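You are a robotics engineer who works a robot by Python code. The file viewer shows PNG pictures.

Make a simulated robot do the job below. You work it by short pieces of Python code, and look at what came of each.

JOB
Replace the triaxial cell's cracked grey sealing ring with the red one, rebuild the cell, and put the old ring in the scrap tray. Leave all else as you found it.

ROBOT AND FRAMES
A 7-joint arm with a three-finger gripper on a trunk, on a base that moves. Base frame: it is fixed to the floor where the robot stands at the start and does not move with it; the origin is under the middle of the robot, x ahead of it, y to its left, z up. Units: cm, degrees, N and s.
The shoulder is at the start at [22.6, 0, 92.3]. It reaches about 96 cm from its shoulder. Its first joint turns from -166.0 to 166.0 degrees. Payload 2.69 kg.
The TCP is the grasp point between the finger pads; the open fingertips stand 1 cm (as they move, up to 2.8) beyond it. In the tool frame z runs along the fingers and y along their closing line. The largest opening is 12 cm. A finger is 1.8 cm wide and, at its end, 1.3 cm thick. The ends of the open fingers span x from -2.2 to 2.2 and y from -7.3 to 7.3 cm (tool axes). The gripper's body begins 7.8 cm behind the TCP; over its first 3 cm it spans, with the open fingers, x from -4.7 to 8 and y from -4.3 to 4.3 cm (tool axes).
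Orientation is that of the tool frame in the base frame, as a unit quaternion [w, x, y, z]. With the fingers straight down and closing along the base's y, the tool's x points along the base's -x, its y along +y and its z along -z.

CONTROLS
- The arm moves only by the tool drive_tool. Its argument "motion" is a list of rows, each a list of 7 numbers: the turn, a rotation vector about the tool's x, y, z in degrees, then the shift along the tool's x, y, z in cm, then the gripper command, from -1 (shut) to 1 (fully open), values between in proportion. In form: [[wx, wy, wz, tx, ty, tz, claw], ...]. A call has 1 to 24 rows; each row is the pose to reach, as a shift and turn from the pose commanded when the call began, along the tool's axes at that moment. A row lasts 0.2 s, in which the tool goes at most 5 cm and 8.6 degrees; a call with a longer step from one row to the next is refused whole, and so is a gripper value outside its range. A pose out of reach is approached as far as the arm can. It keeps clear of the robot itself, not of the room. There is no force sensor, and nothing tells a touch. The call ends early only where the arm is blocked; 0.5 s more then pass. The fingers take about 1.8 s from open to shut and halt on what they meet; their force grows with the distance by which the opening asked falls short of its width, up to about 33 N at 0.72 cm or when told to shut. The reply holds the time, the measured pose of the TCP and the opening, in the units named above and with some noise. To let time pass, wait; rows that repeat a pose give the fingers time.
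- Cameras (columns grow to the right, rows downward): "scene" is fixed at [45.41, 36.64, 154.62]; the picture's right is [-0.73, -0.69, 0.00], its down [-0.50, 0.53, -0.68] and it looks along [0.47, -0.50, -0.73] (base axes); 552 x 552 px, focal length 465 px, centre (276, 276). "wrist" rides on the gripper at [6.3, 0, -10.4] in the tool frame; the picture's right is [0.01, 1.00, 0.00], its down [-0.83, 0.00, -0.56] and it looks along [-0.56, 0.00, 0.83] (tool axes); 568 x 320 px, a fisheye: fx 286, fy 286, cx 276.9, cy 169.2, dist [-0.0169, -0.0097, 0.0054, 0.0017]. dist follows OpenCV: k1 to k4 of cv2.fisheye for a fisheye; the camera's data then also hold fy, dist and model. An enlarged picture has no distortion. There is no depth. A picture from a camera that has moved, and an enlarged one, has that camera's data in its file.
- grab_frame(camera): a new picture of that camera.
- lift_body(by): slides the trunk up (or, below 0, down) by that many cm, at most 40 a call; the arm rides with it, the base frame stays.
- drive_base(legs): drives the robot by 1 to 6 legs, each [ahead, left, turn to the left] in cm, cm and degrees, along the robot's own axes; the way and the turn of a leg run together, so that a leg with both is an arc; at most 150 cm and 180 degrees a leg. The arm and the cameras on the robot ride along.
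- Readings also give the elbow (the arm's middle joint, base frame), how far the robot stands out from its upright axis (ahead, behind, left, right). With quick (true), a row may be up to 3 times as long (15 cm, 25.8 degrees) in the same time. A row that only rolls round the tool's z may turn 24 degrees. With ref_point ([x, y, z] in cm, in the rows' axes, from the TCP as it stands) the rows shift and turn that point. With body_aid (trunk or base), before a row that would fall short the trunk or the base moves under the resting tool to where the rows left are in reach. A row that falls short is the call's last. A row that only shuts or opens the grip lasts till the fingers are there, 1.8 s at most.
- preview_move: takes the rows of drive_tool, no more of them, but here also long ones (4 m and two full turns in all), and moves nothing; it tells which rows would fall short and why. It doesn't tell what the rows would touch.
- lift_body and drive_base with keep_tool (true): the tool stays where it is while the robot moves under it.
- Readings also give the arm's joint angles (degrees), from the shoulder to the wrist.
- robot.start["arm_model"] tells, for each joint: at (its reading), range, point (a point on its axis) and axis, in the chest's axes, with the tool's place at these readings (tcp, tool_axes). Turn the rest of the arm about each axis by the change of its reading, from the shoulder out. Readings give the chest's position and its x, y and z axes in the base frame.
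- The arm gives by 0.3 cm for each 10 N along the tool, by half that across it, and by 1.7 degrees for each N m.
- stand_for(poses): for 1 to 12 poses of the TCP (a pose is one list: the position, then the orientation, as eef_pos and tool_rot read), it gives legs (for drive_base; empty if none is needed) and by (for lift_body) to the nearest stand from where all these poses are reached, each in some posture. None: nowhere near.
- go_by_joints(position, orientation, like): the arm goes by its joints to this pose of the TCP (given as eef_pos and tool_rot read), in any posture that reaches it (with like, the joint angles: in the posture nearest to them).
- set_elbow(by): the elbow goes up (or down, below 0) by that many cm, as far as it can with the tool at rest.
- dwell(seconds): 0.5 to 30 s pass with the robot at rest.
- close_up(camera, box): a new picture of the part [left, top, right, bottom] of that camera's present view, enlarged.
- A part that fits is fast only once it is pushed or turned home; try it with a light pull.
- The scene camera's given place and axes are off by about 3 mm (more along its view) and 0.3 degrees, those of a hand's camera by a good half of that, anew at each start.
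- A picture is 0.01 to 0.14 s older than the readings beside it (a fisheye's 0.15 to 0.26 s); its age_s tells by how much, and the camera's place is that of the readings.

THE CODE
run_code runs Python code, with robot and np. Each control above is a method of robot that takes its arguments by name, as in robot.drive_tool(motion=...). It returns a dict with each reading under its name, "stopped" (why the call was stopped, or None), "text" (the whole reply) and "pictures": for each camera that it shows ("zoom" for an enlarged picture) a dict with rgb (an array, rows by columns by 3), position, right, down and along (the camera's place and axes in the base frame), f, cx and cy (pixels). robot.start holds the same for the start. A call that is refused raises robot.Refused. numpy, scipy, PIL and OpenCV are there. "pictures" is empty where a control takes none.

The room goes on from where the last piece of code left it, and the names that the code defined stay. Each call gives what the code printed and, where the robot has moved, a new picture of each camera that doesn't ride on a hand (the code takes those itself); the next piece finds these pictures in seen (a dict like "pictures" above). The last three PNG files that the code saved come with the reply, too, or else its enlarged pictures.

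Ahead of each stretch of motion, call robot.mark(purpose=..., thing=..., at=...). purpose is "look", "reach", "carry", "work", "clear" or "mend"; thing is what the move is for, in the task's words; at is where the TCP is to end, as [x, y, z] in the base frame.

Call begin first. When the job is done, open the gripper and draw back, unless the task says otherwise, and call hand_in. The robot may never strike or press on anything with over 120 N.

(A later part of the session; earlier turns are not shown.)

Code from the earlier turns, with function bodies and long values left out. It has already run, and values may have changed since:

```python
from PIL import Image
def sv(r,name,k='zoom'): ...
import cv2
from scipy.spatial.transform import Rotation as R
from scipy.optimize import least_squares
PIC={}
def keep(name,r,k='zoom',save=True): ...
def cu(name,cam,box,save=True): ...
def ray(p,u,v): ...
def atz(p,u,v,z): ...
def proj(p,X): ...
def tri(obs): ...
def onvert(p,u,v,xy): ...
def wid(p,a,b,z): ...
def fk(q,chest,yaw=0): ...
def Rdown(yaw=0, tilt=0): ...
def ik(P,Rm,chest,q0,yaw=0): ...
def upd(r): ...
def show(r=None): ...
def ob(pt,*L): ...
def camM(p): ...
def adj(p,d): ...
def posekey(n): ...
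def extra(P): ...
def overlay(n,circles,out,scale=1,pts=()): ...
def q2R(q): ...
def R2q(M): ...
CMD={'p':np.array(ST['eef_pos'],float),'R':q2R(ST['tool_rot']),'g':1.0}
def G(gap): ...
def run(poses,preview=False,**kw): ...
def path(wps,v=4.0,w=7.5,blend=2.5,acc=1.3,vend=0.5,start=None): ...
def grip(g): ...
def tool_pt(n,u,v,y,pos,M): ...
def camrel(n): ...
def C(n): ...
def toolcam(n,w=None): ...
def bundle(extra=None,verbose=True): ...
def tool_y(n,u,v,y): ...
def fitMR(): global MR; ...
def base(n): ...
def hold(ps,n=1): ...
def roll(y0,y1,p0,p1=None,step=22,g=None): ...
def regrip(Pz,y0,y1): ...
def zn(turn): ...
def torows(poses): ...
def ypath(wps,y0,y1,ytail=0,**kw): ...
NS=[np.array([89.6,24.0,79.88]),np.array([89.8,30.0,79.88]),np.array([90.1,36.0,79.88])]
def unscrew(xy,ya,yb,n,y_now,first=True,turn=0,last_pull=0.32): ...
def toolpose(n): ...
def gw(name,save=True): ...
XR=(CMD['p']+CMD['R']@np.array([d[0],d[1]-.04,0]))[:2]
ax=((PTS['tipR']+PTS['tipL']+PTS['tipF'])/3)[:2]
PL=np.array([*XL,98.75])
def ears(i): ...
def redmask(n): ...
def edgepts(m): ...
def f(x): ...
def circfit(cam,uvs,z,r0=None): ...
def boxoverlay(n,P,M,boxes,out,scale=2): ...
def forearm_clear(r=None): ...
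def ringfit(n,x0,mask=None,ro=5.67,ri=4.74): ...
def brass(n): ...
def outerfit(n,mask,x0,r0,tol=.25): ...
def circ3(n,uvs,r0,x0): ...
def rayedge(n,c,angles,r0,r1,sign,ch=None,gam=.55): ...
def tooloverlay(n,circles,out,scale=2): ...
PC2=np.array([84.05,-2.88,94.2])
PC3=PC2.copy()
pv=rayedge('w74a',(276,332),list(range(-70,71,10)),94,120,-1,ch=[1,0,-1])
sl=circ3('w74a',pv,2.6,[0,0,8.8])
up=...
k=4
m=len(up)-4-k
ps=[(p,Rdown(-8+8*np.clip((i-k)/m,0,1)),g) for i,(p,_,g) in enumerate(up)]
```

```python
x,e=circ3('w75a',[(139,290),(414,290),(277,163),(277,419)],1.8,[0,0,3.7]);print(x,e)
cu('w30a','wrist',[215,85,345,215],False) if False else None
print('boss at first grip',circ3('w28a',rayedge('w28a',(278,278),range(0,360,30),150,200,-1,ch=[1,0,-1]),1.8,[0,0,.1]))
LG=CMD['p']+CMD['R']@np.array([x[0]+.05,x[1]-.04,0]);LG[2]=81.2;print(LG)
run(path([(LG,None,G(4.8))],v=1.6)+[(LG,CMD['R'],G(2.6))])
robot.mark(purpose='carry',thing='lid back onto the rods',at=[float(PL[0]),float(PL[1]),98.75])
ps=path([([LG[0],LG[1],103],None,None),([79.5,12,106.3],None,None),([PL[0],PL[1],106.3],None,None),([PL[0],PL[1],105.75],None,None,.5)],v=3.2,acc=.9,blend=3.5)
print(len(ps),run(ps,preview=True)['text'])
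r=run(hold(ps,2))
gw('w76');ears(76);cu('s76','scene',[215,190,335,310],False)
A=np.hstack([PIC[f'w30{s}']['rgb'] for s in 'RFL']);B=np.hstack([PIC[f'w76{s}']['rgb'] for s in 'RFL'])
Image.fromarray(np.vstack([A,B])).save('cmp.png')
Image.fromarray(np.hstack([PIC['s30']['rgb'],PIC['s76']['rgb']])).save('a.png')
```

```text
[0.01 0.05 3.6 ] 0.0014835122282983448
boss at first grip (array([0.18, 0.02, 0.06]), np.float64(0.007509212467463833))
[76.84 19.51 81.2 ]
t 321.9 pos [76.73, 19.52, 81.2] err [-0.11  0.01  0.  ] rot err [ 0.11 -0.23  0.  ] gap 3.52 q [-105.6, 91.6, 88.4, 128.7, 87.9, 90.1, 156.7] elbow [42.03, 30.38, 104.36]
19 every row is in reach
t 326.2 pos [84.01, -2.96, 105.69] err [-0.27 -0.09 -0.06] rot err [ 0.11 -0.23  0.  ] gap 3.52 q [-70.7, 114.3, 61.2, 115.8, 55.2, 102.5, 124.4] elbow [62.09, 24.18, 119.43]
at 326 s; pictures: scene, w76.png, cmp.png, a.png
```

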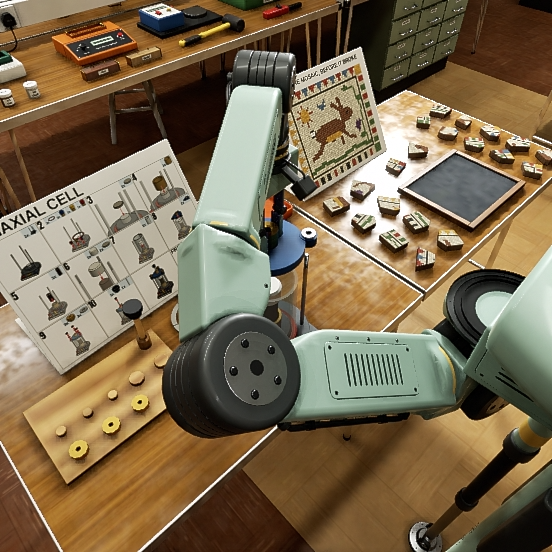

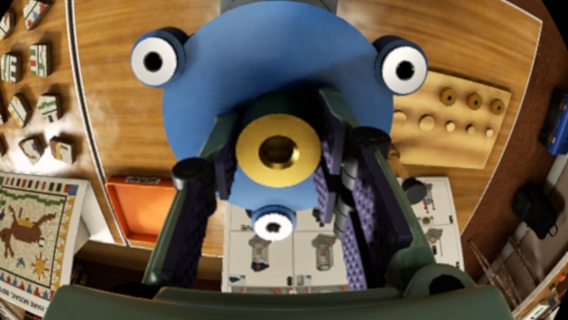

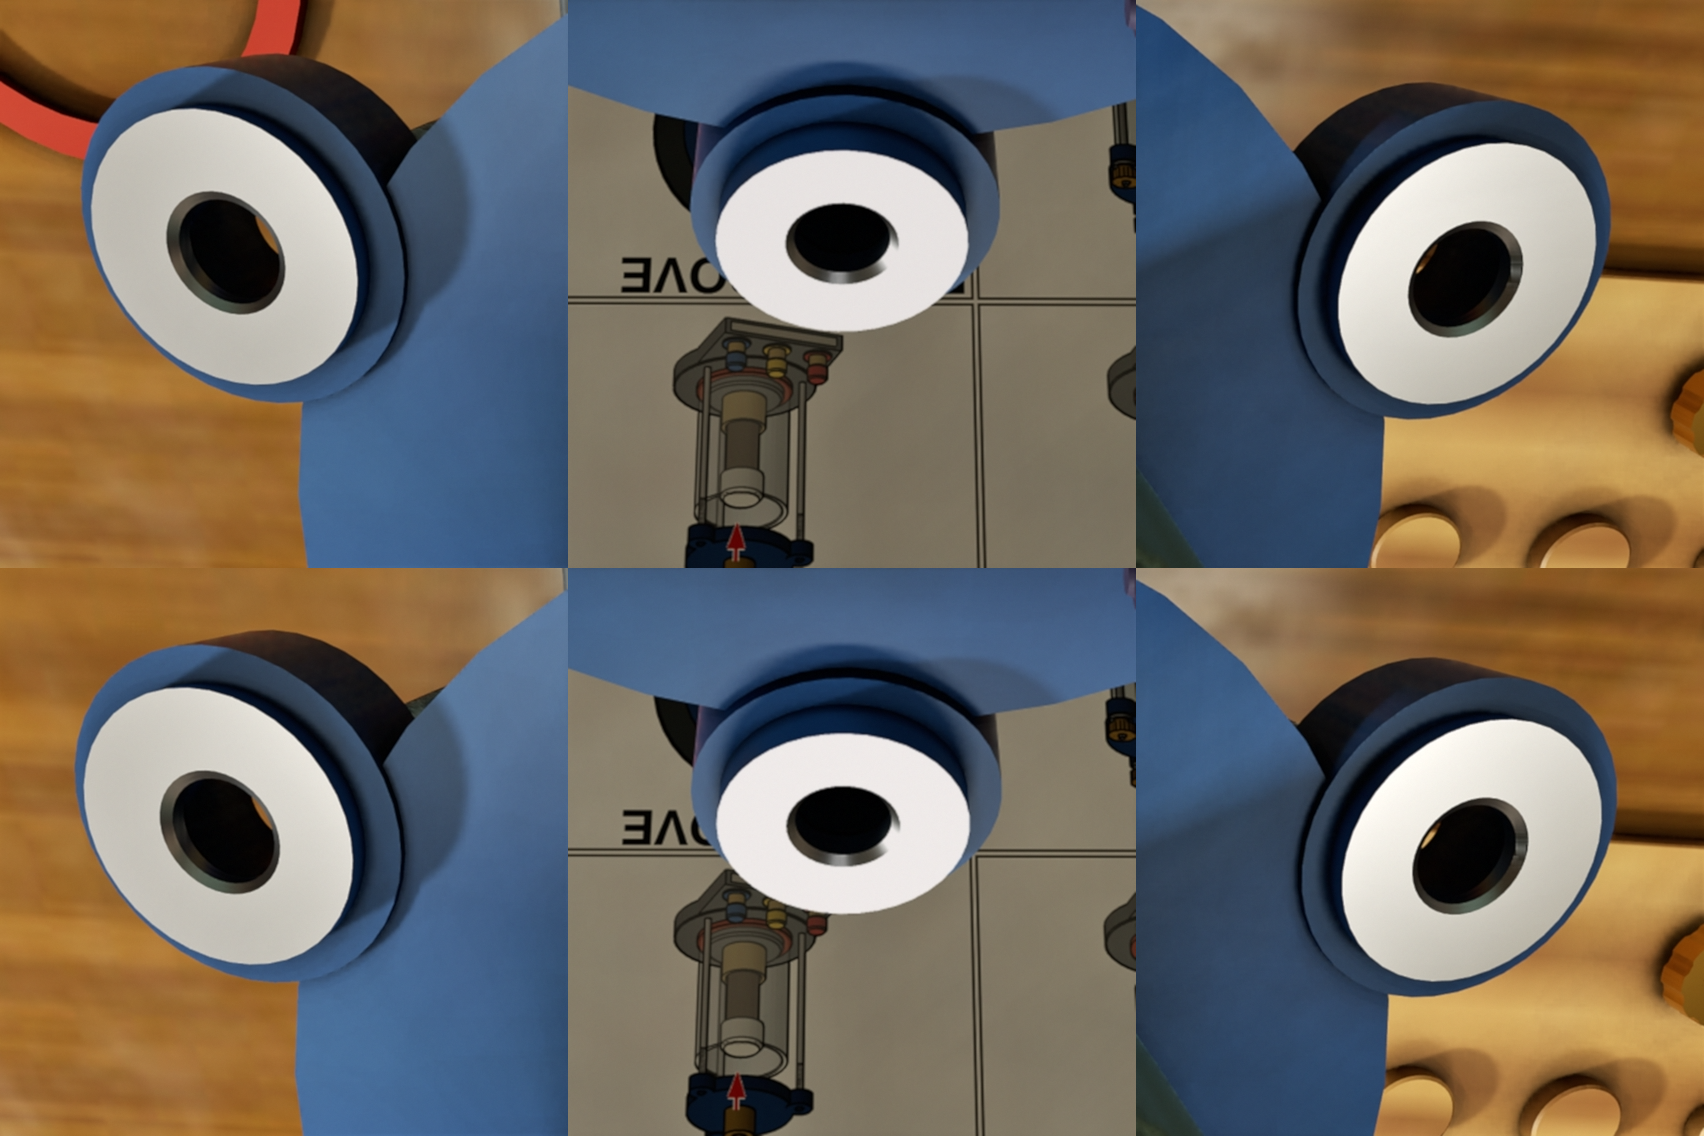

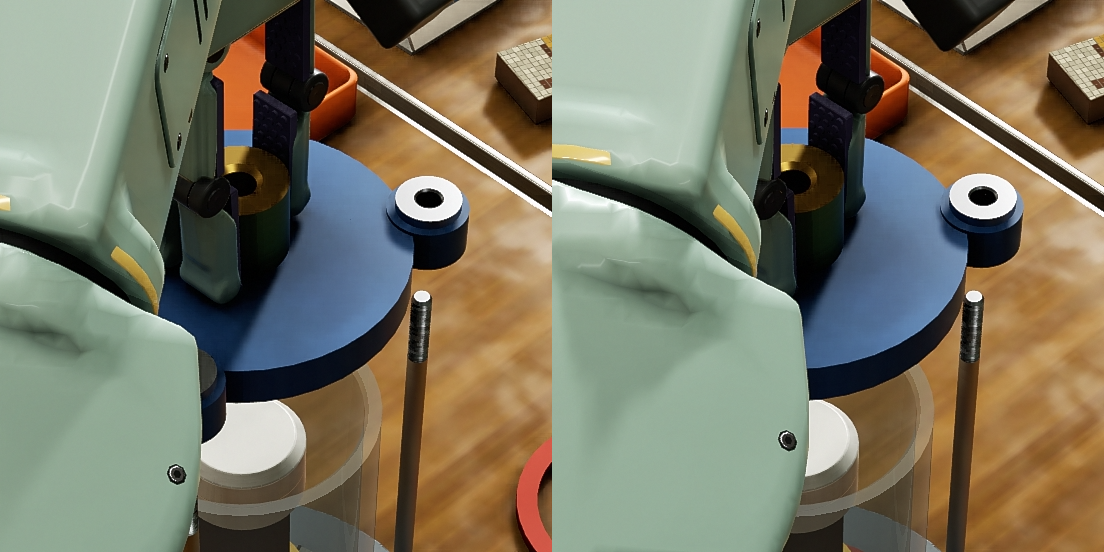

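```python
def whitemask(n,th=170):
    im=PIC[n]['rgb'].astype(int);m=((im.min(2)>th-25)&(im.max(2)-im.min(2)<32)).astype(np.uint8)
    k,lab,st,_=cv2.connectedComponentsWithStats(m);i=1+np.argmax(st[1:,4]);m=(lab==i).astype(np.uint8)
    cs,_=cv2.findContours(m,cv2.RETR_EXTERNAL,cv2.CHAIN_APPROX_NONE);return max(cs,key=len)[:,0].astype(float)
def washer(n,x0):
    P=whitemask(n)[::5];T=toolcam(n);D=np.array([ray(T,*uv)[1] for uv in P]);o=T['position']
    def f(x):
        X=o+D*((x[2]-o[2])/D[:,2])[:,None];return np.hypot(X[:,0]-x[0],X[:,1]-x[1])-1.2
    s=least_squares(f,x0,loss='cauchy',f_scale=.02);return s.x,D.mean(0)
WA={}
for i in (30,76):
    L=[washer(f'w{i}{s}',x0)[0] for s,x0 in zip('RFL',[[3.7,-6,2.6],[-7,-.2,2.6],[3.3,6.2,2.6]])]
    print(i,np.array(L).round(2).tolist());WA[i]=np.array(L)
# rigid fit of the three washers (known triangle, level in the hand)
def lidfit(i):
    obs=[]
    for s in 'RFL':
        n=f'w{i}{s}';P=whitemask(n)[::5];T=toolcam(n);obs.append(np.array([ray(T,*uv)[1] for uv in P]))
    o=T['position']
    def f(x):
        res=[]
        for D,a in zip(obs,(-60,180,60)):
            c=x[:2]+7.0*np.array([np.cos(np.radians(a+x[3])),np.sin(np.radians(a+x[3]))]);X=o+D*((x[2]-o[2])/D[:,2])[:,None]
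            res+=list(np.hypot(*(X[:,:2]-c).T)-1.2)
        return np.array(res)
    s=least_squares(f,[0,0,2.6,2.],loss='cauchy',f_scale=.03);return s.x,np.median(abs(s.fun))
for i in (28,29,30,76):
    if i>29: print(i,lidfit(i))
for n,i in (('s30',30),('s76',76)):
    im=PIC[n]['rgb'].astype(int);m=((im.min(2)>200)).astype(np.uint8)
    sub=m[165:230,385:475];cs,_=cv2.findContours(sub,cv2.RETR_EXTERNAL,cv2.CHAIN_APPROX_NONE);c=max(cs,key=len)[:,0]+[385,165]
    ys,xs=np.nonzero(m[285:308,408:436]);tp=atz(C(n),xs.mean()+408,ys.mean()+285,98.27)
    P,M=toolpose(f'w{i}');zw=P[2]-lidfit(i)[0][2]
    print(n,'tip',tp,'washer z',zw,circfit(C(n),c.astype(float),zw)[0])
for i in (28,29,30,76):
    P,M=toolpose(f'w{i}');print(i,P,np.degrees(R.from_matrix(M@Rdown(0).T).as_rotvec()))
for i in (30,76):
    P,M=toolpose(f'w{i}');x=lidfit(i)[0];print(i,'lid centre',P+M@x[:3])
```

```text
30 [[3.84, -5.98, 2.59], [-6.93, -0.24, 2.62], [3.44, 6.19, 2.61]]
76 [[3.78, -5.98, 2.42], [-7.0, -0.22, 2.5], [3.39, 6.19, 2.47]]
30 (array([ 0.16, -0.01,  2.54,  1.85]), np.float64(0.005898260892729823))
76 (array([ 0.1 , -0.01,  2.39,  1.73]), np.float64(0.005944166855415989))
s30 tip [80.35 -8.91 98.27] washer z 103.17594847787495 [80.39 -8.93  1.18]
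s76 tip [80.35 -8.91 98.27] washer z 103.30252137663446 [80.32 -8.97  1.18]
28 [84.15 -2.85 98.7 ] [-0.    0.   -0.07]
29 [84.17 -2.8  99.15] [ 0.08  0.06 -0.02]
30 [ 84.16  -2.87 105.71] [ 0.1   0.01 -0.03]
76 [ 84.1   -2.9  105.69] [ 0.12 -0.16  0.03]
30 lid centre [ 84.01  -2.87 103.18]
76 lid centre [ 84.01  -2.91 103.3 ]
at 326 s; pictures: none, as the robot has not moved
```

```python
PL2=CMD['p']+np.array([0.03,0.04,0]);RL=Rdown(-0.15)
r=run(hold(path([(PL2+[0,0,-2.2],RL,None,1.0),(PL2+[0,0,-4.0],RL,None,.45)],v=1.0,blend=.2),2))
gw('w77',False);ears(77);cu('s77','scene',[255,225,335,305])
print(lidfit(77))
```

```text
t 328.1 pos [84.17, -2.84, 101.78] err [-0.14 -0.01  0.03] rot err [ 0.11 -0.11  0.15] gap 3.52 q [-71.1, 111.3, 64.7, 120.0, 58.8, 99.5, 123.4] elbow [62.25, 24.9, 117.56]
(array([ 0.1 , -0.01,  2.39,  1.76]), np.float64(0.007362710197813982))
at 328 s; pictures: scene, cmp.png, s77.png
```

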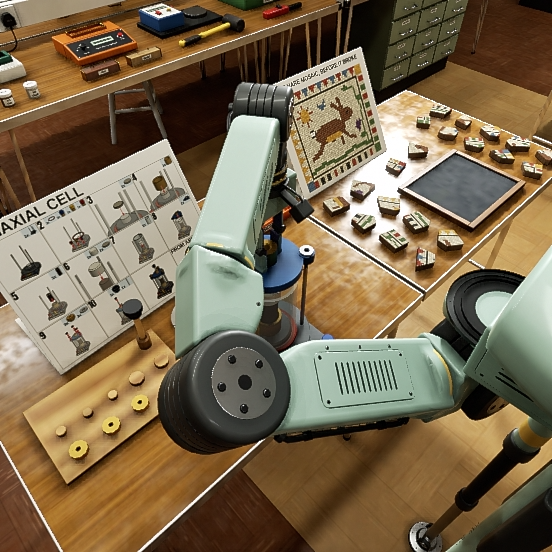

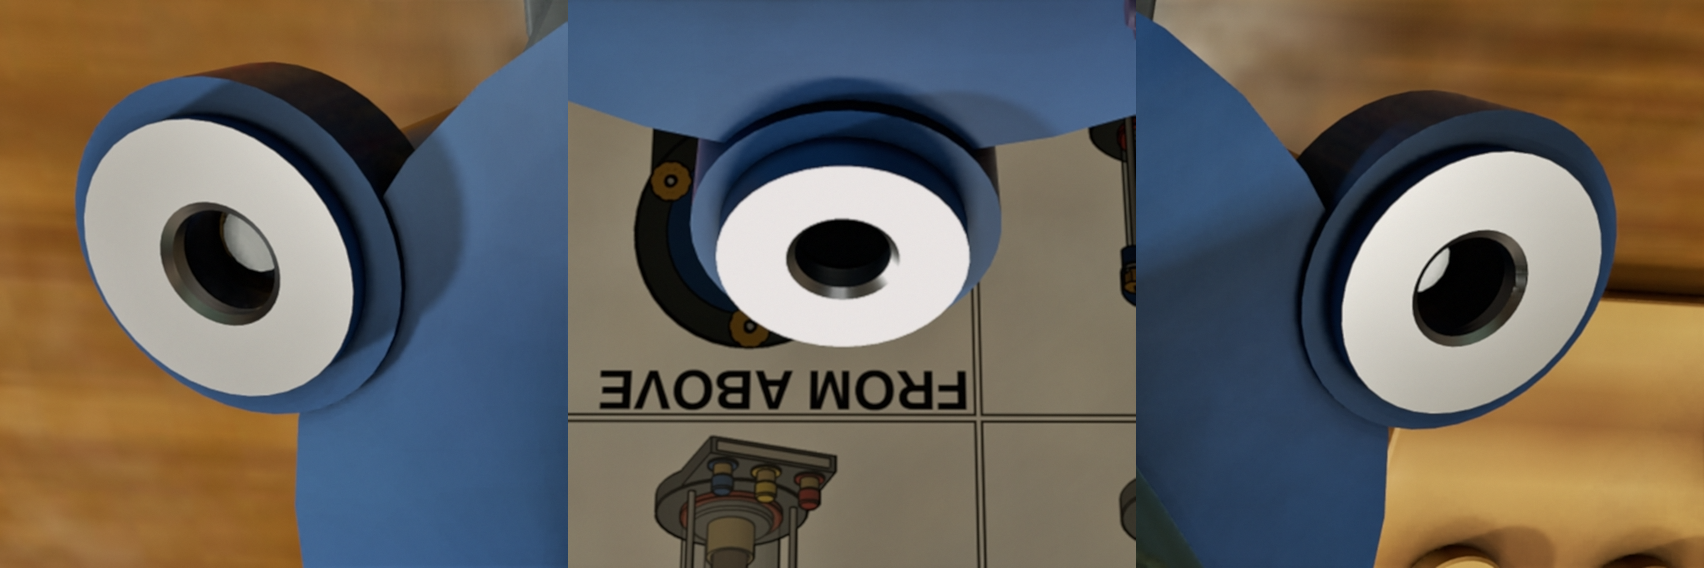

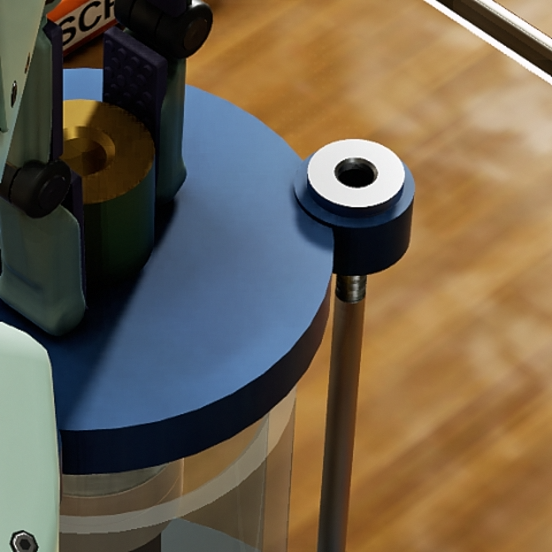

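```python
r=run(hold(path([(PL2+[0,0,-5.35],RL,None)],v=.35),2))
gw('w78',False);ears(78)
```

```text
t 329.4 pos [84.21, -2.89, 100.34] err [-0.1  -0.06 -0.06] rot err [ 0.11 -0.23  0.15] gap 3.52 q [-71.2, 110.9, 66.2, 121.2, 59.9, 98.0, 123.1] elbow [62.3, 25.1, 117.13]
at 329 s; pictures: scene, cmp.png
```

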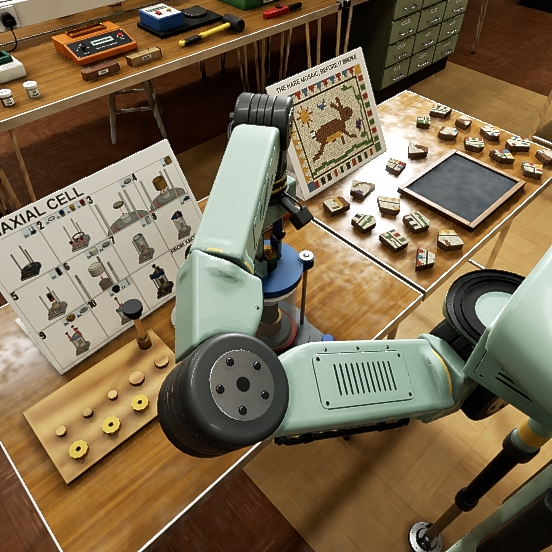

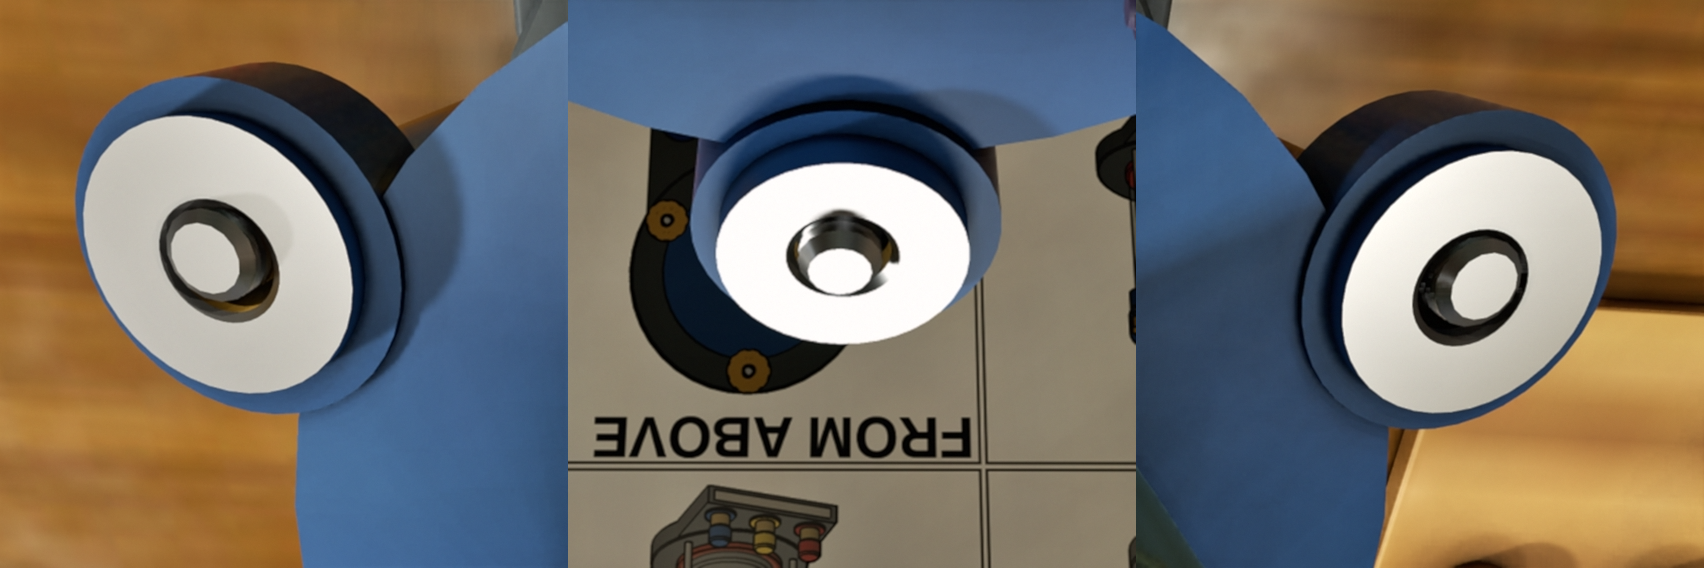

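```python
PL3=PL2+np.array([-0.06,0,0]);PL3[2]=98.2
r=run(hold(path([(PL3,RL,None)],v=.5),2))
gw('w79',False);ears(79);cu('s79top','scene',[222,220,322,320],False)
Image.fromarray(np.hstack([PIC['s26top']['rgb'],PIC['s79top']['rgb']])).save('a.png')
```

```text
t 330.9 pos [84.15, -2.91, 98.6] err [-0.1  -0.08  0.4 ] rot err [ 0.11 -0.23  0.15] gap 3.52 q [-71.4, 109.5, 68.0, 123.1, 61.9, 96.5, 122.7] elbow [62.45, 25.15, 116.16]
at 331 s; pictures: scene, cmp.png, a.png
```

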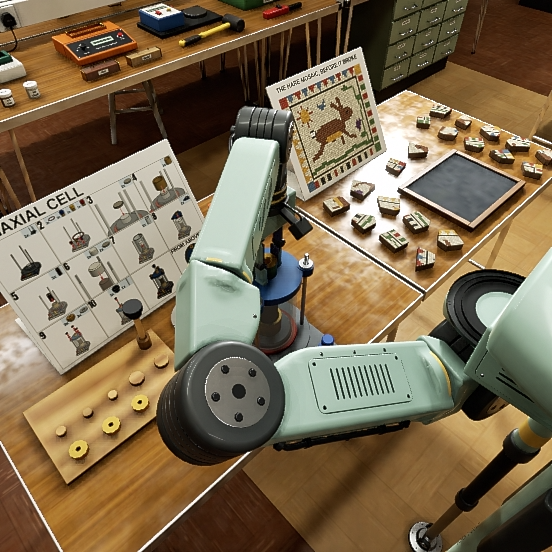

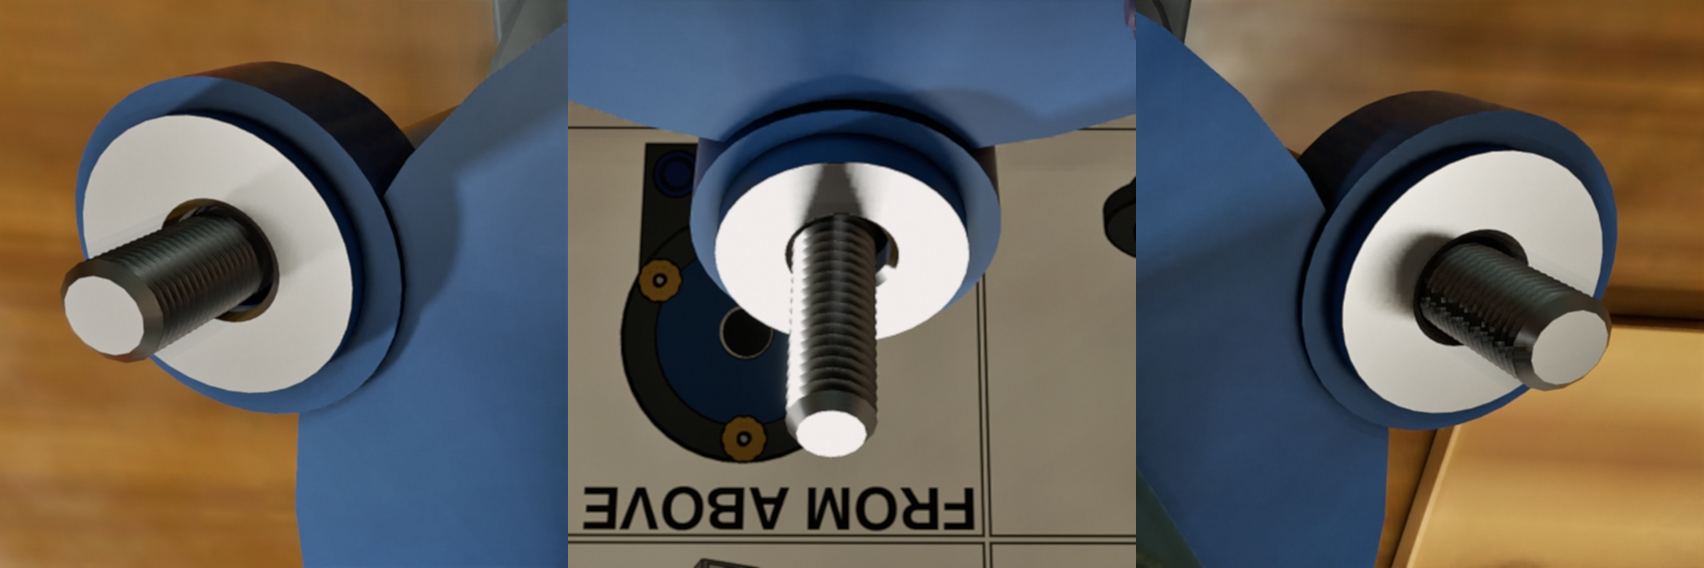

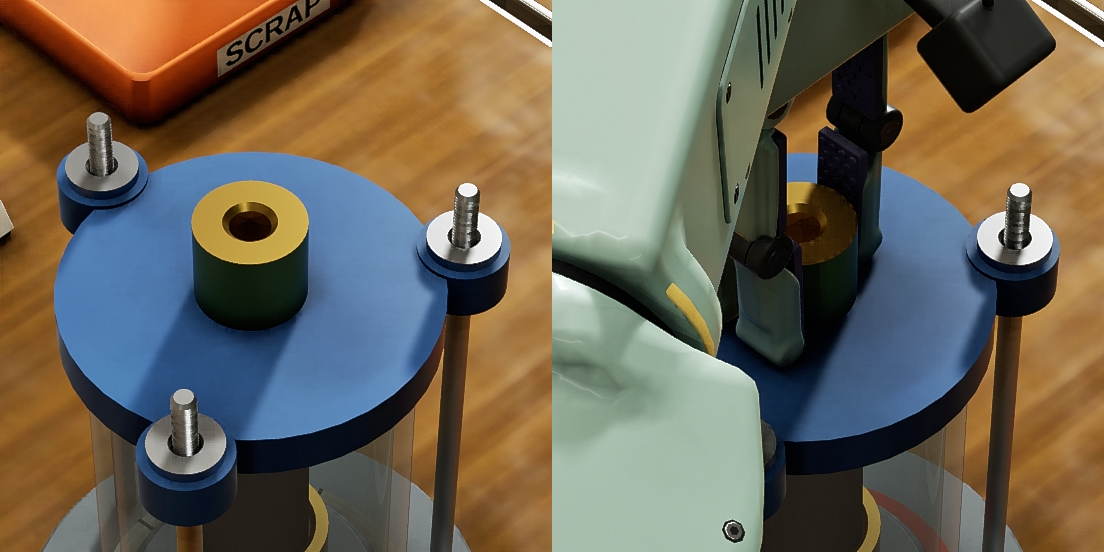

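```python
robot.mark(purpose='clear',thing='lid',at=[84.2,-2.9,104])
PL4=PL3+[0,-0.06,0.3]
run([(PL4,RL,CMD['g']),(PL4,RL,G(5.2))])
def fetch(i,y0,name):
    N=NS[i]
    robot.mark(purpose='reach',thing=name,at=[float(N[0]),float(N[1]),79.95])
    p=CMD['p']
    ps=ypath([([p[0],p[1],104.3],G(4.6)),([(p[0]+2*N[0])/3,15,103.5],None),([N[0],N[1],92],None),([N[0],N[1],83.2],None),([N[0],N[1],82.5],None,.6)],y0,120,ytail=2,blend=3,v=4.3)
    print(len(ps),run(ps,preview=True)['text'])
    return run(hold(ps,2) if len(ps)<23 else ps)
r=fetch(2,-0.15,'right nut')
gw('w80');cu('w80a','wrist',[235,70,325,160]);cu('s80top','scene',[222,220,322,320])
```

```text
t 331.8 pos [84.06, -2.89, 98.45] err [-0.19 -0.   -0.05] rot err [ 0.11 -0.23  0.15] gap 5.2 q [-71.4, 109.4, 68.0, 123.1, 62.0, 96.5, 122.7] elbow [62.13, 25.59, 116.31]
17 every row is in reach
t 335.7 pos [89.89, 36.09, 82.55] err [-0.21  0.09  0.05] rot err [ 0.16  0.04 -0.1 ] gap 4.57 q [-86.4, 97.8, 94.6, 83.1, 81.9, 86.5, 63.7] elbow [54.3, 30.33, 107.65]
at 336 s; pictures: scene, w80.png, w80a.png, s80top.png
```

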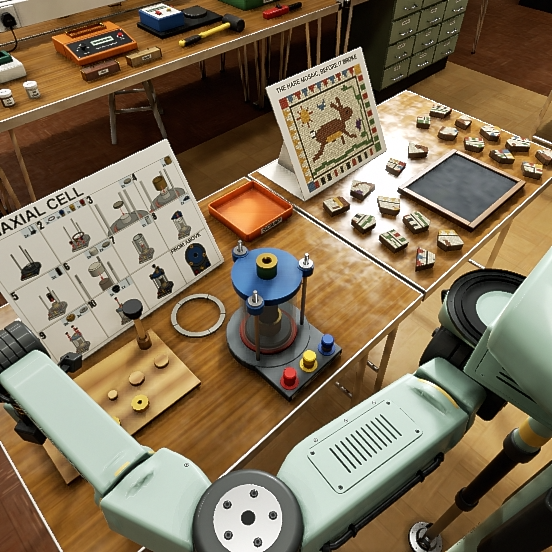

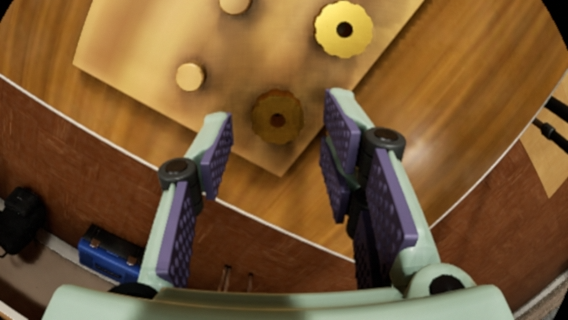

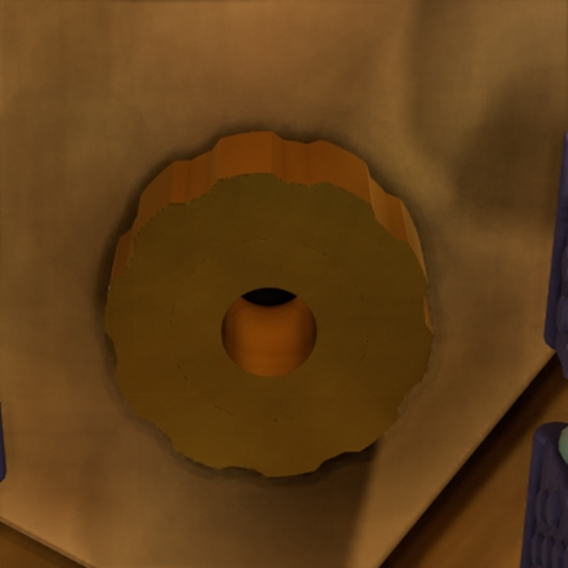

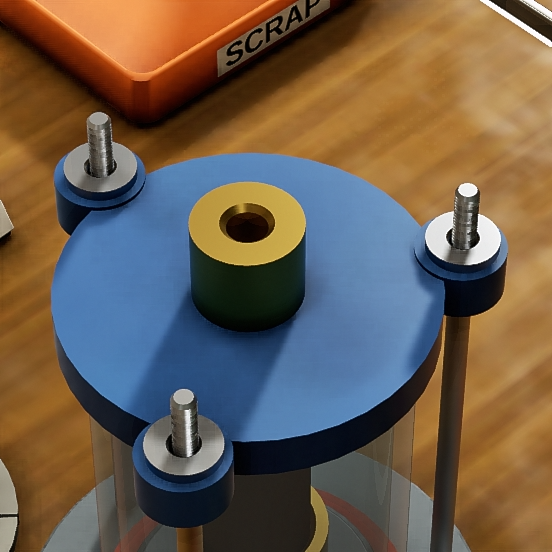

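```python
def holefit(n,c,r0,r1,z,sign=1,ch=None):
    pv=rayedge(n,c,range(0,360,15),r0,r1,sign,ch=ch);T=toolcam(n);X=np.array([atz(T,u,v,z) for u,v in pv])[:,:2]
    s=least_squares(lambda x:np.hypot(*(X-x[:2]).T)-x[2],[*X.mean(0),.42],loss='cauchy',f_scale=.01);return s.x
def takenut(uv,pic,xy,y1,name):
    T=toolcam(pic);d=atz(T,*uv,CMD['p'][2]-78.5+.03);print('nut in tool',d)
    P=CMD['p']+CMD['R']@np.array([d[0]+.08,d[1]-.04,0]);P[2]=79.95
    run(path([(P,None,G(4.0))],v=1.3)+[(P,CMD['R'],G(2.0))])
    robot.mark(purpose='carry',thing=name+' onto its rod',at=[float(xy[0]),float(xy[1]),99.8])
    ps=ypath([(P+[0,0,12],None),([(xy[0]+2*P[0])/3,15,104],None),([*xy,105.4],None),([*xy,104.8],None,.6)],120,y1,ytail=1,blend=3,v=4.3)
    print(len(ps),run(ps,preview=True)['text'])
    r=run(hold(ps,2) if len(ps)<23 else ps)
    if len(ps)>=23: r=run([ps[-1]])
    return r
r=takenut((269,332),'w80a',XR,281,'right nut')
gw('w81');cu('w81a','wrist',[235,55,325,145]);cu('w81b','wrist',[247,110,307,170]);cu('s81','scene',[270,215,345,290],False)
```

```text
nut in tool [-0.24  0.    4.03]
t 337.9 pos [89.96, 36.0, 79.96] err [-0.09 -0.16  0.01] rot err [ 0.16  0.04 -0.1 ] gap 2.87 q [-86.1, 96.0, 96.2, 83.0, 83.5, 84.6, 63.7] elbow [54.62, 30.38, 106.67]
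21 every row is in reach
t 342.7 pos [80.26, -8.7, 104.75] err [-0.02  0.07 -0.05] rot err [ 0.25 -0.06 -0.04] gap 2.84 q [-69.8, 120.9, 60.4, 122.5, 48.6, 94.8, -164.1] elbow [61.62, 21.84, 123.04]
at 343 s; pictures: scene, w81.png, w81a.png, w81b.png
```

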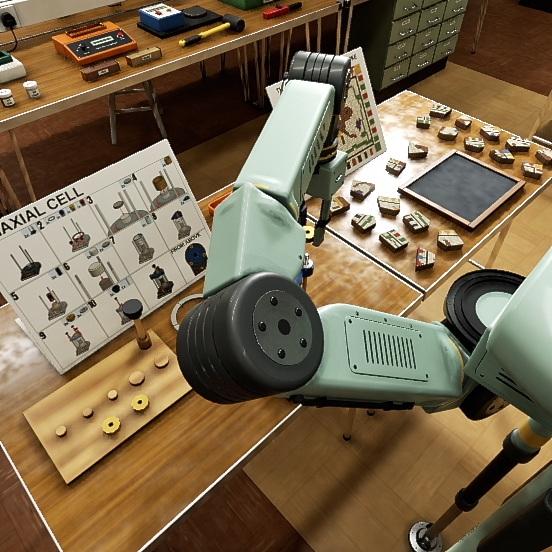

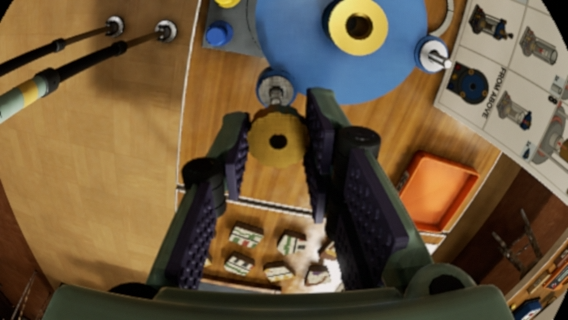

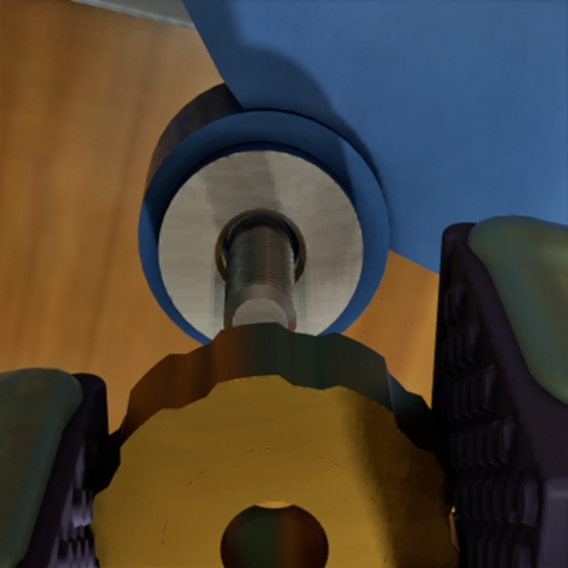

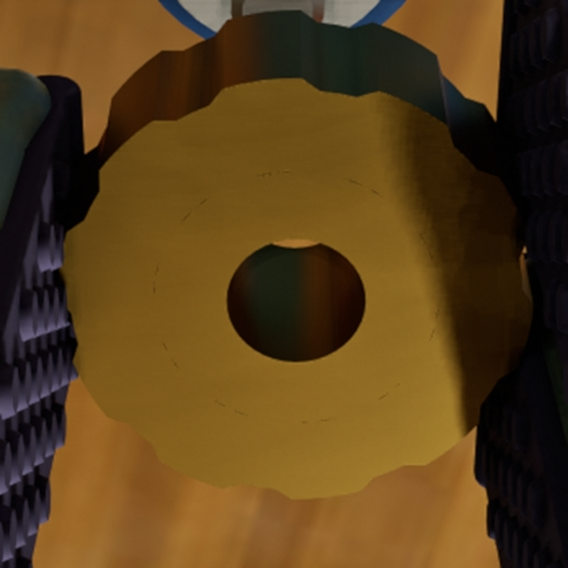

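```python
tz=toolpose('w81')[0][2];T=toolcam('w81a')
tip=atz(T,260.5,322,tz-98.27);print('tip',tip,'tip near edge',atz(T,260.5,298,tz-98.27),'washer',circ3('w81a',[(159,252),(363,250),(261,151)],1.2,[0,0,8.6]),atz(T,261,253,tz-96.13))
print('nut',atz(toolcam('w81b'),296,300,1.45),wid(toolcam('w81b'),(227,300),(366,300),1.45))
P,M=toolpose('w81');print('down in tool',M.T@[0,0,-1.]*100)
# same measures at the left rod just after lifting its nut
tz=toolpose('w21')[0][2];print('ref tip',atz(toolcam('w21a'),286,373,tz-98.27),'ref nut',atz(toolcam('w20b'),298,390,1.45))
```

```text
tip [-0.16 -0.08  6.48] tip near edge [ 0.1  -0.09  6.48] washer (array([-0.19, -0.08,  8.73]), np.float64(2.8029578658106402e-11)) [-0.13 -0.08  8.62]
nut [-0.17  0.04  1.45] 0.8816403841543978
down in tool [ -0.27  -0.21 100.  ]
ref tip [-0.17  0.18  5.95] ref nut [-0.26  0.05  1.45]
at 343 s; pictures: none, as the robot has not moved
```

```python
def setnut(dx,dy):
    P=CMD['p']+CMD['R']@np.array([dx,dy,0]);P[2]=99.68
    r=run(hold(path([(P+[0,0,2.4],None,None,1.2),(P,None,None,.5)],v=1.2,blend=.2)))
    return P,r
PNR,r=setnut(-0.01,-0.12);print(PNR)
gw('w82',False);cu('w82b','wrist',[247,110,307,170])
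```

```text
t 344.7 pos [80.16, -8.8, 99.68] err [0.   0.01 0.  ] rot err [ 0.1  -0.23  0.03] gap 2.84 q [-67.8, 115.2, 64.6, 128.3, 55.2, 92.4, -168.2] elbow [63.43, 23.08, 119.85]
[80.16 -8.81 99.68]
at 345 s; pictures: scene, w82b.png
```

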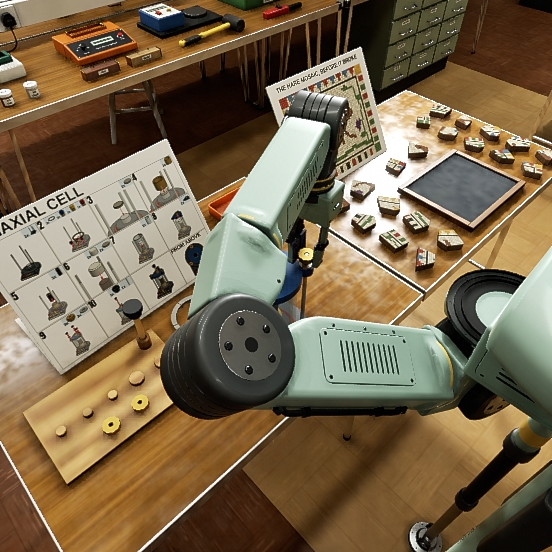

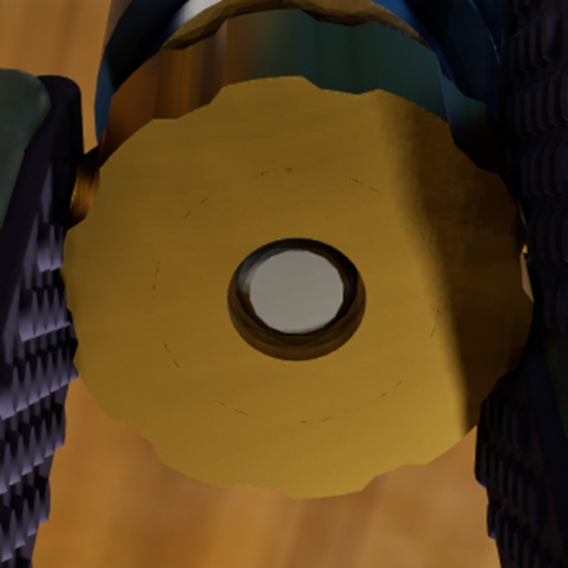

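```python
def screw(xy,ya,yb,strokes,z0,turn=0,first=True):
    """clockwise strokes from yaw ya down to yb; z0: TCP height at the thread's start"""
    ims=[]
    for k in range(strokes):
        Pz=np.array([*xy,z0-0.125*turn/360])
        if not(k==0 and first):
            r=regrip(Pz,yb,ya)
            if r.get('bad'): break
        press=0.18 if (k==0 and first) else 0.03
        ps=roll(ya,yb,Pz-[0,0,press*.6],Pz-[0,0,0.12+press],step=23.5)
        r=run(ps);turn+=ya-yb
        gw('wu',False);ims.append(cv2.resize(cu('wub','wrist',[247,110,307,170],False)['rgb'],(450,450)))
        if r.get('bad'): break
    Image.fromarray(np.hstack(ims)).save('cmp.png')
    return turn,r
XRs=np.array([80.22,-8.80])
robot.mark(purpose='work',thing='right nut: screw on',at=[80.22,-8.8,99.25])
TR,r=screw(XRs,281,-62,2,99.72);print(TR)
```

```text
t 348.3 pos [80.12, -8.89, 99.6] err [-0.1  -0.09  0.18] rot err [-0.18 -0.29  0.41] gap 2.84 q [-59.2, 99.1, 58.9, 128.7, 62.7, 107.2, 165.0] elbow [69.39, 23.39, 110.77]
t 353.1 pos [80.07, -8.76, 99.46] err [-0.15  0.04 -0.14] rot err [ 0.    0.   -0.13] gap 2.86 q [-69.2, 117.7, 65.9, 128.5, 54.0, 89.7, -166.3] elbow [62.39, 22.7, 121.12]
t 356.7 pos [80.08, -8.88, 99.39] err [-0.14 -0.08 -0.06] rot err [-0.06 -0.1  -0.01] gap 2.86 q [-60.9, 101.6, 60.4, 128.9, 61.6, 104.4, 167.0] elbow [67.91, 23.84, 112.14]
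686
at 357 s; pictures: scene, cmp.png
```

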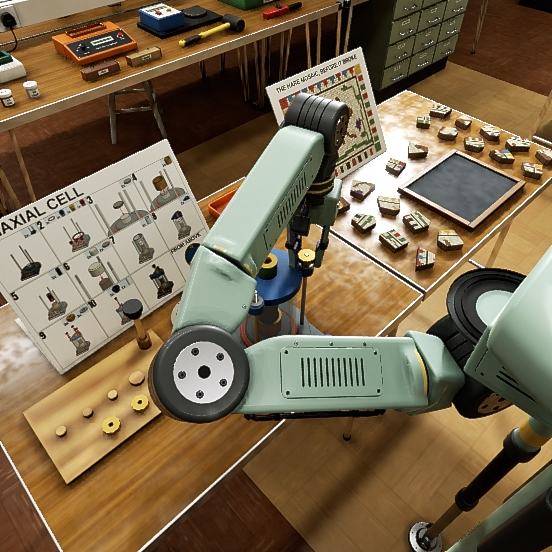

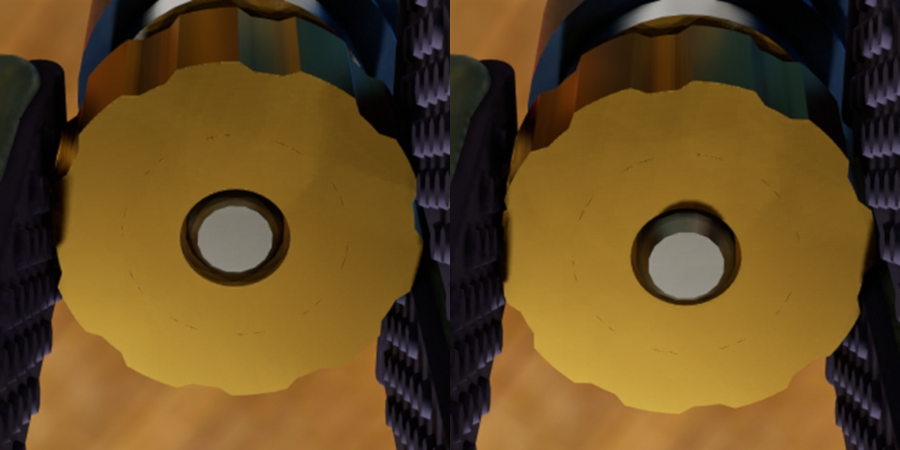

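```python
def tipoff(n):
    """pixel distance of the rod tip's face from the nut's centre: about 30 when home"""
    im=PIC[n]['rgb'].astype(int);sub=im[200:420,200:390]
    m=((sub.max(2)-sub.min(2)<0.22*sub.max(2))&(sub.min(2)>45)).astype(np.uint8);m=cv2.morphologyEx(m,cv2.MORPH_OPEN,cv2.getStructuringElement(cv2.MORPH_ELLIPSE,(31,31)))
    ys,xs=np.nonzero(m)
    return (round(xs.mean()+200,1),round(ys.mean()+200,1),len(xs)) if len(xs) else None
TR,r=screw(XRs,281,-62,1,99.72,turn=TR,first=False)
A=PIC['wub']['rgb'].copy()
Pz=np.array([*XRs,99.72-0.125*TR/360]);regrip(Pz,-62,281)
r=run(hold(roll(281,51,Pz,Pz-[0,0,.1],step=23.5)));TR+=230;YAW=51
gw('w83',False);cu('w83b','wrist',[247,110,307,170],False);cu('s83','scene',[222,220,322,320],False)
Image.fromarray(np.hstack([A,PIC['w83b']['rgb'],PIC['w11a']['rgb']])).save('cmp.png');print(TR,tipoff('w83b'))
```

```text
t 362.1 pos [80.17, -8.76, 99.45] err [-0.05  0.04 -0.03] rot err [ 0.27 -0.22  0.28] gap 2.86 q [-68.6, 116.6, 65.6, 128.8, 54.9, 90.6, -167.6] elbow [62.98, 22.79, 120.42]
t 365.8 pos [80.13, -8.76, 99.33] err [-0.09  0.04 -0.  ] rot err [ 0.04 -0.16  0.15] gap 2.86 q [-60.3, 100.8, 60.2, 128.9, 62.2, 105.1, 166.5] elbow [68.67, 23.9, 111.77]
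t 370.7 pos [80.09, -8.81, 99.39] err [-0.13 -0.01  0.03] rot err [ 0.19 -0.31  0.2 ] gap 2.86 q [-68.2, 115.6, 65.2, 128.7, 55.2, 91.5, -168.1] elbow [63.35, 23.19, 120.18]
t 373.3 pos [80.2, -8.82, 99.3] err [-0.02 -0.02  0.04] rot err [-0.11 -0.31  0.08] gap 2.86 q [-62.9, 105.7, 61.9, 128.7, 60.0, 100.5, 56.2] elbow [67.06, 23.9, 114.53]
1259 (np.float64(302.3), np.float64(318.8), 5498)
at 373 s; pictures: scene, cmp.png
```

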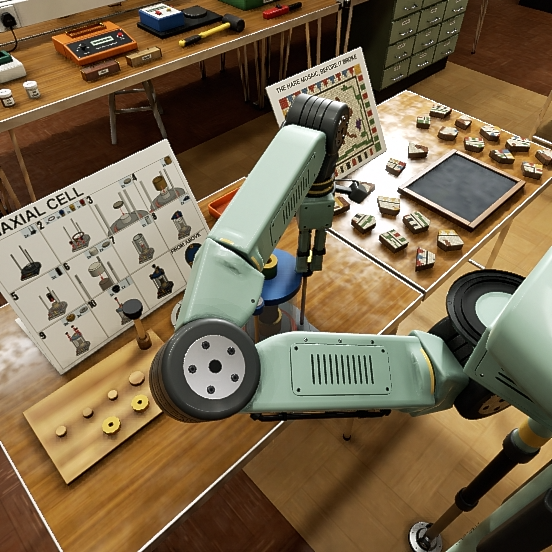

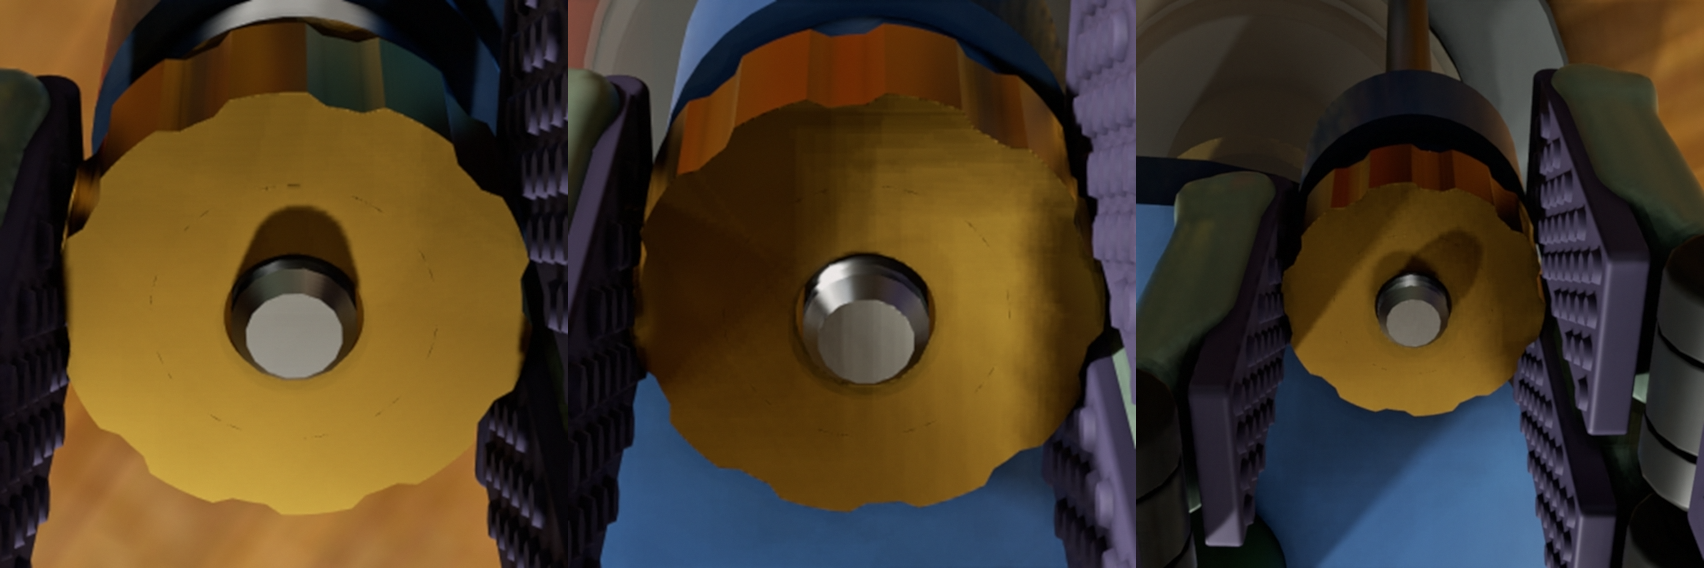

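```python
def nutangle(n):
    """turn of the nut's 12 flutes in the hand, degrees modulo 30"""
    T=toolcam(n);im=PIC[n]['rgb'].astype(np.float32)
    yel=np.clip((im[...,1]-im[...,2])/(im[...,0]+12),0,1)
    yel=((im[...,1]/(im[...,0]+1)>0.55)&(im[...,2]/(im[...,0]+1)<0.45)).astype(np.float32)
    best=None;a=np.radians(np.arange(0,360,1.5));rr=np.arange(1.25,1.7,.01)
    sel=(np.cos(a)<-0.35)
    X=np.stack([-.15+np.outer(np.cos(a),rr),.04+np.outer(np.sin(a),rr),np.full((len(a),len(rr)),1.45)],-1)
    uv=proj(T,X.reshape(-1,3)).reshape(len(a),len(rr),2).astype(np.float32)
    rad=cv2.remap(yel,uv[...,0],uv[...,1],cv2.INTER_LINEAR).sum(1)*.01
    A=np.c_[np.ones(len(a)),np.cos(a),np.sin(a),np.cos(12*a),np.sin(12*a)][sel];c=np.linalg.lstsq(A,rad[sel],rcond=None)[0]
    return round(float(np.degrees(np.arctan2(c[4],c[3]))/12%30),1),round(float(np.hypot(c[3],c[4])),3)
def yawerr(r): return float(np.degrees(R.from_matrix(q2R(r['tool_rot'])@CMD['R'].T).as_rotvec())[2])
def snug(y,ymin,step=28,lim=0.65):
    a0=nutangle('wub')[0];ims=[]
    while y-step>=ymin:
        P=CMD['p']-[0,0,.008]
        r=run([(P,Rdown(y-step/2),CMD['g']),(P,Rdown(y-step),CMD['g']),(P,Rdown(y-step),CMD['g'])]);y-=step
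        gw('wu',False);ims.append(cv2.resize(cu('wub','wrist',[247,110,307,170],False)['rgb'],(400,400)))
        a=nutangle('wub');d=(a[0]-a0+15)%30-15;a0=a[0];print('   yaw',y,'give',round(yawerr(r),2),'flutes',a,'slip',round(d,1))
        if yawerr(r)>lim or abs(d)>4 or r.get('bad'): break
    Image.fromarray(np.hstack(ims)).save('cmp.png');return y
PIC['wub']=PIC['w83b'];print(nutangle('wub'))
Y2=snug(51,-62,step=22.6);TR+=51-Y2;YAW=Y2;print(TR)
cu('s84','scene',[222,220,322,320])
```

```text
(14.1, 0.021)
t 374.1 pos [80.17, -8.81, 99.29] err [-0.05 -0.01  0.04] rot err [-0.19 -0.17 -0.16] gap 2.86 q [-62.3, 104.5, 61.4, 128.8, 60.5, 101.6, 78.3] elbow [67.31, 23.96, 113.71]
   yaw 28.4 give -0.16 flutes (10.5, 0.026) slip -3.6
t 374.9 pos [80.15, -8.8, 99.28] err [-0.07  0.    0.03] rot err [-0.34 -0.02  0.04] gap 2.86 q [-62.6, 104.8, 61.9, 128.9, 60.5, 101.0, 100.9] elbow [66.8, 23.68, 114.36]
   yaw 5.799999999999997 give 0.04 flutes (6.7, 0.021) slip -3.8
t 375.7 pos [80.15, -8.85, 99.26] err [-0.07 -0.05  0.02] rot err [-0.15 -0.21  0.  ] gap 2.86 q [-61.9, 103.4, 61.4, 129.0, 61.0, 102.3, 122.9] elbow [67.34, 23.75, 113.54]
   yaw -16.800000000000004 give 0.0 flutes (2.7, 0.006) slip -4.0
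t 376.5 pos [80.13, -8.82, 99.25] err [-0.09 -0.02  0.02] rot err [-0.08 -0.22  0.03] gap 2.86 q [-61.5, 102.6, 61.0, 129.1, 61.5, 103.1, 144.9] elbow [67.91, 23.74, 113.13]
   yaw -39.400000000000006 give 0.03 flutes (24.3, 0.01) slip -8.4
1349.4
at 376 s; pictures: scene, cmp.png, s84.png
```

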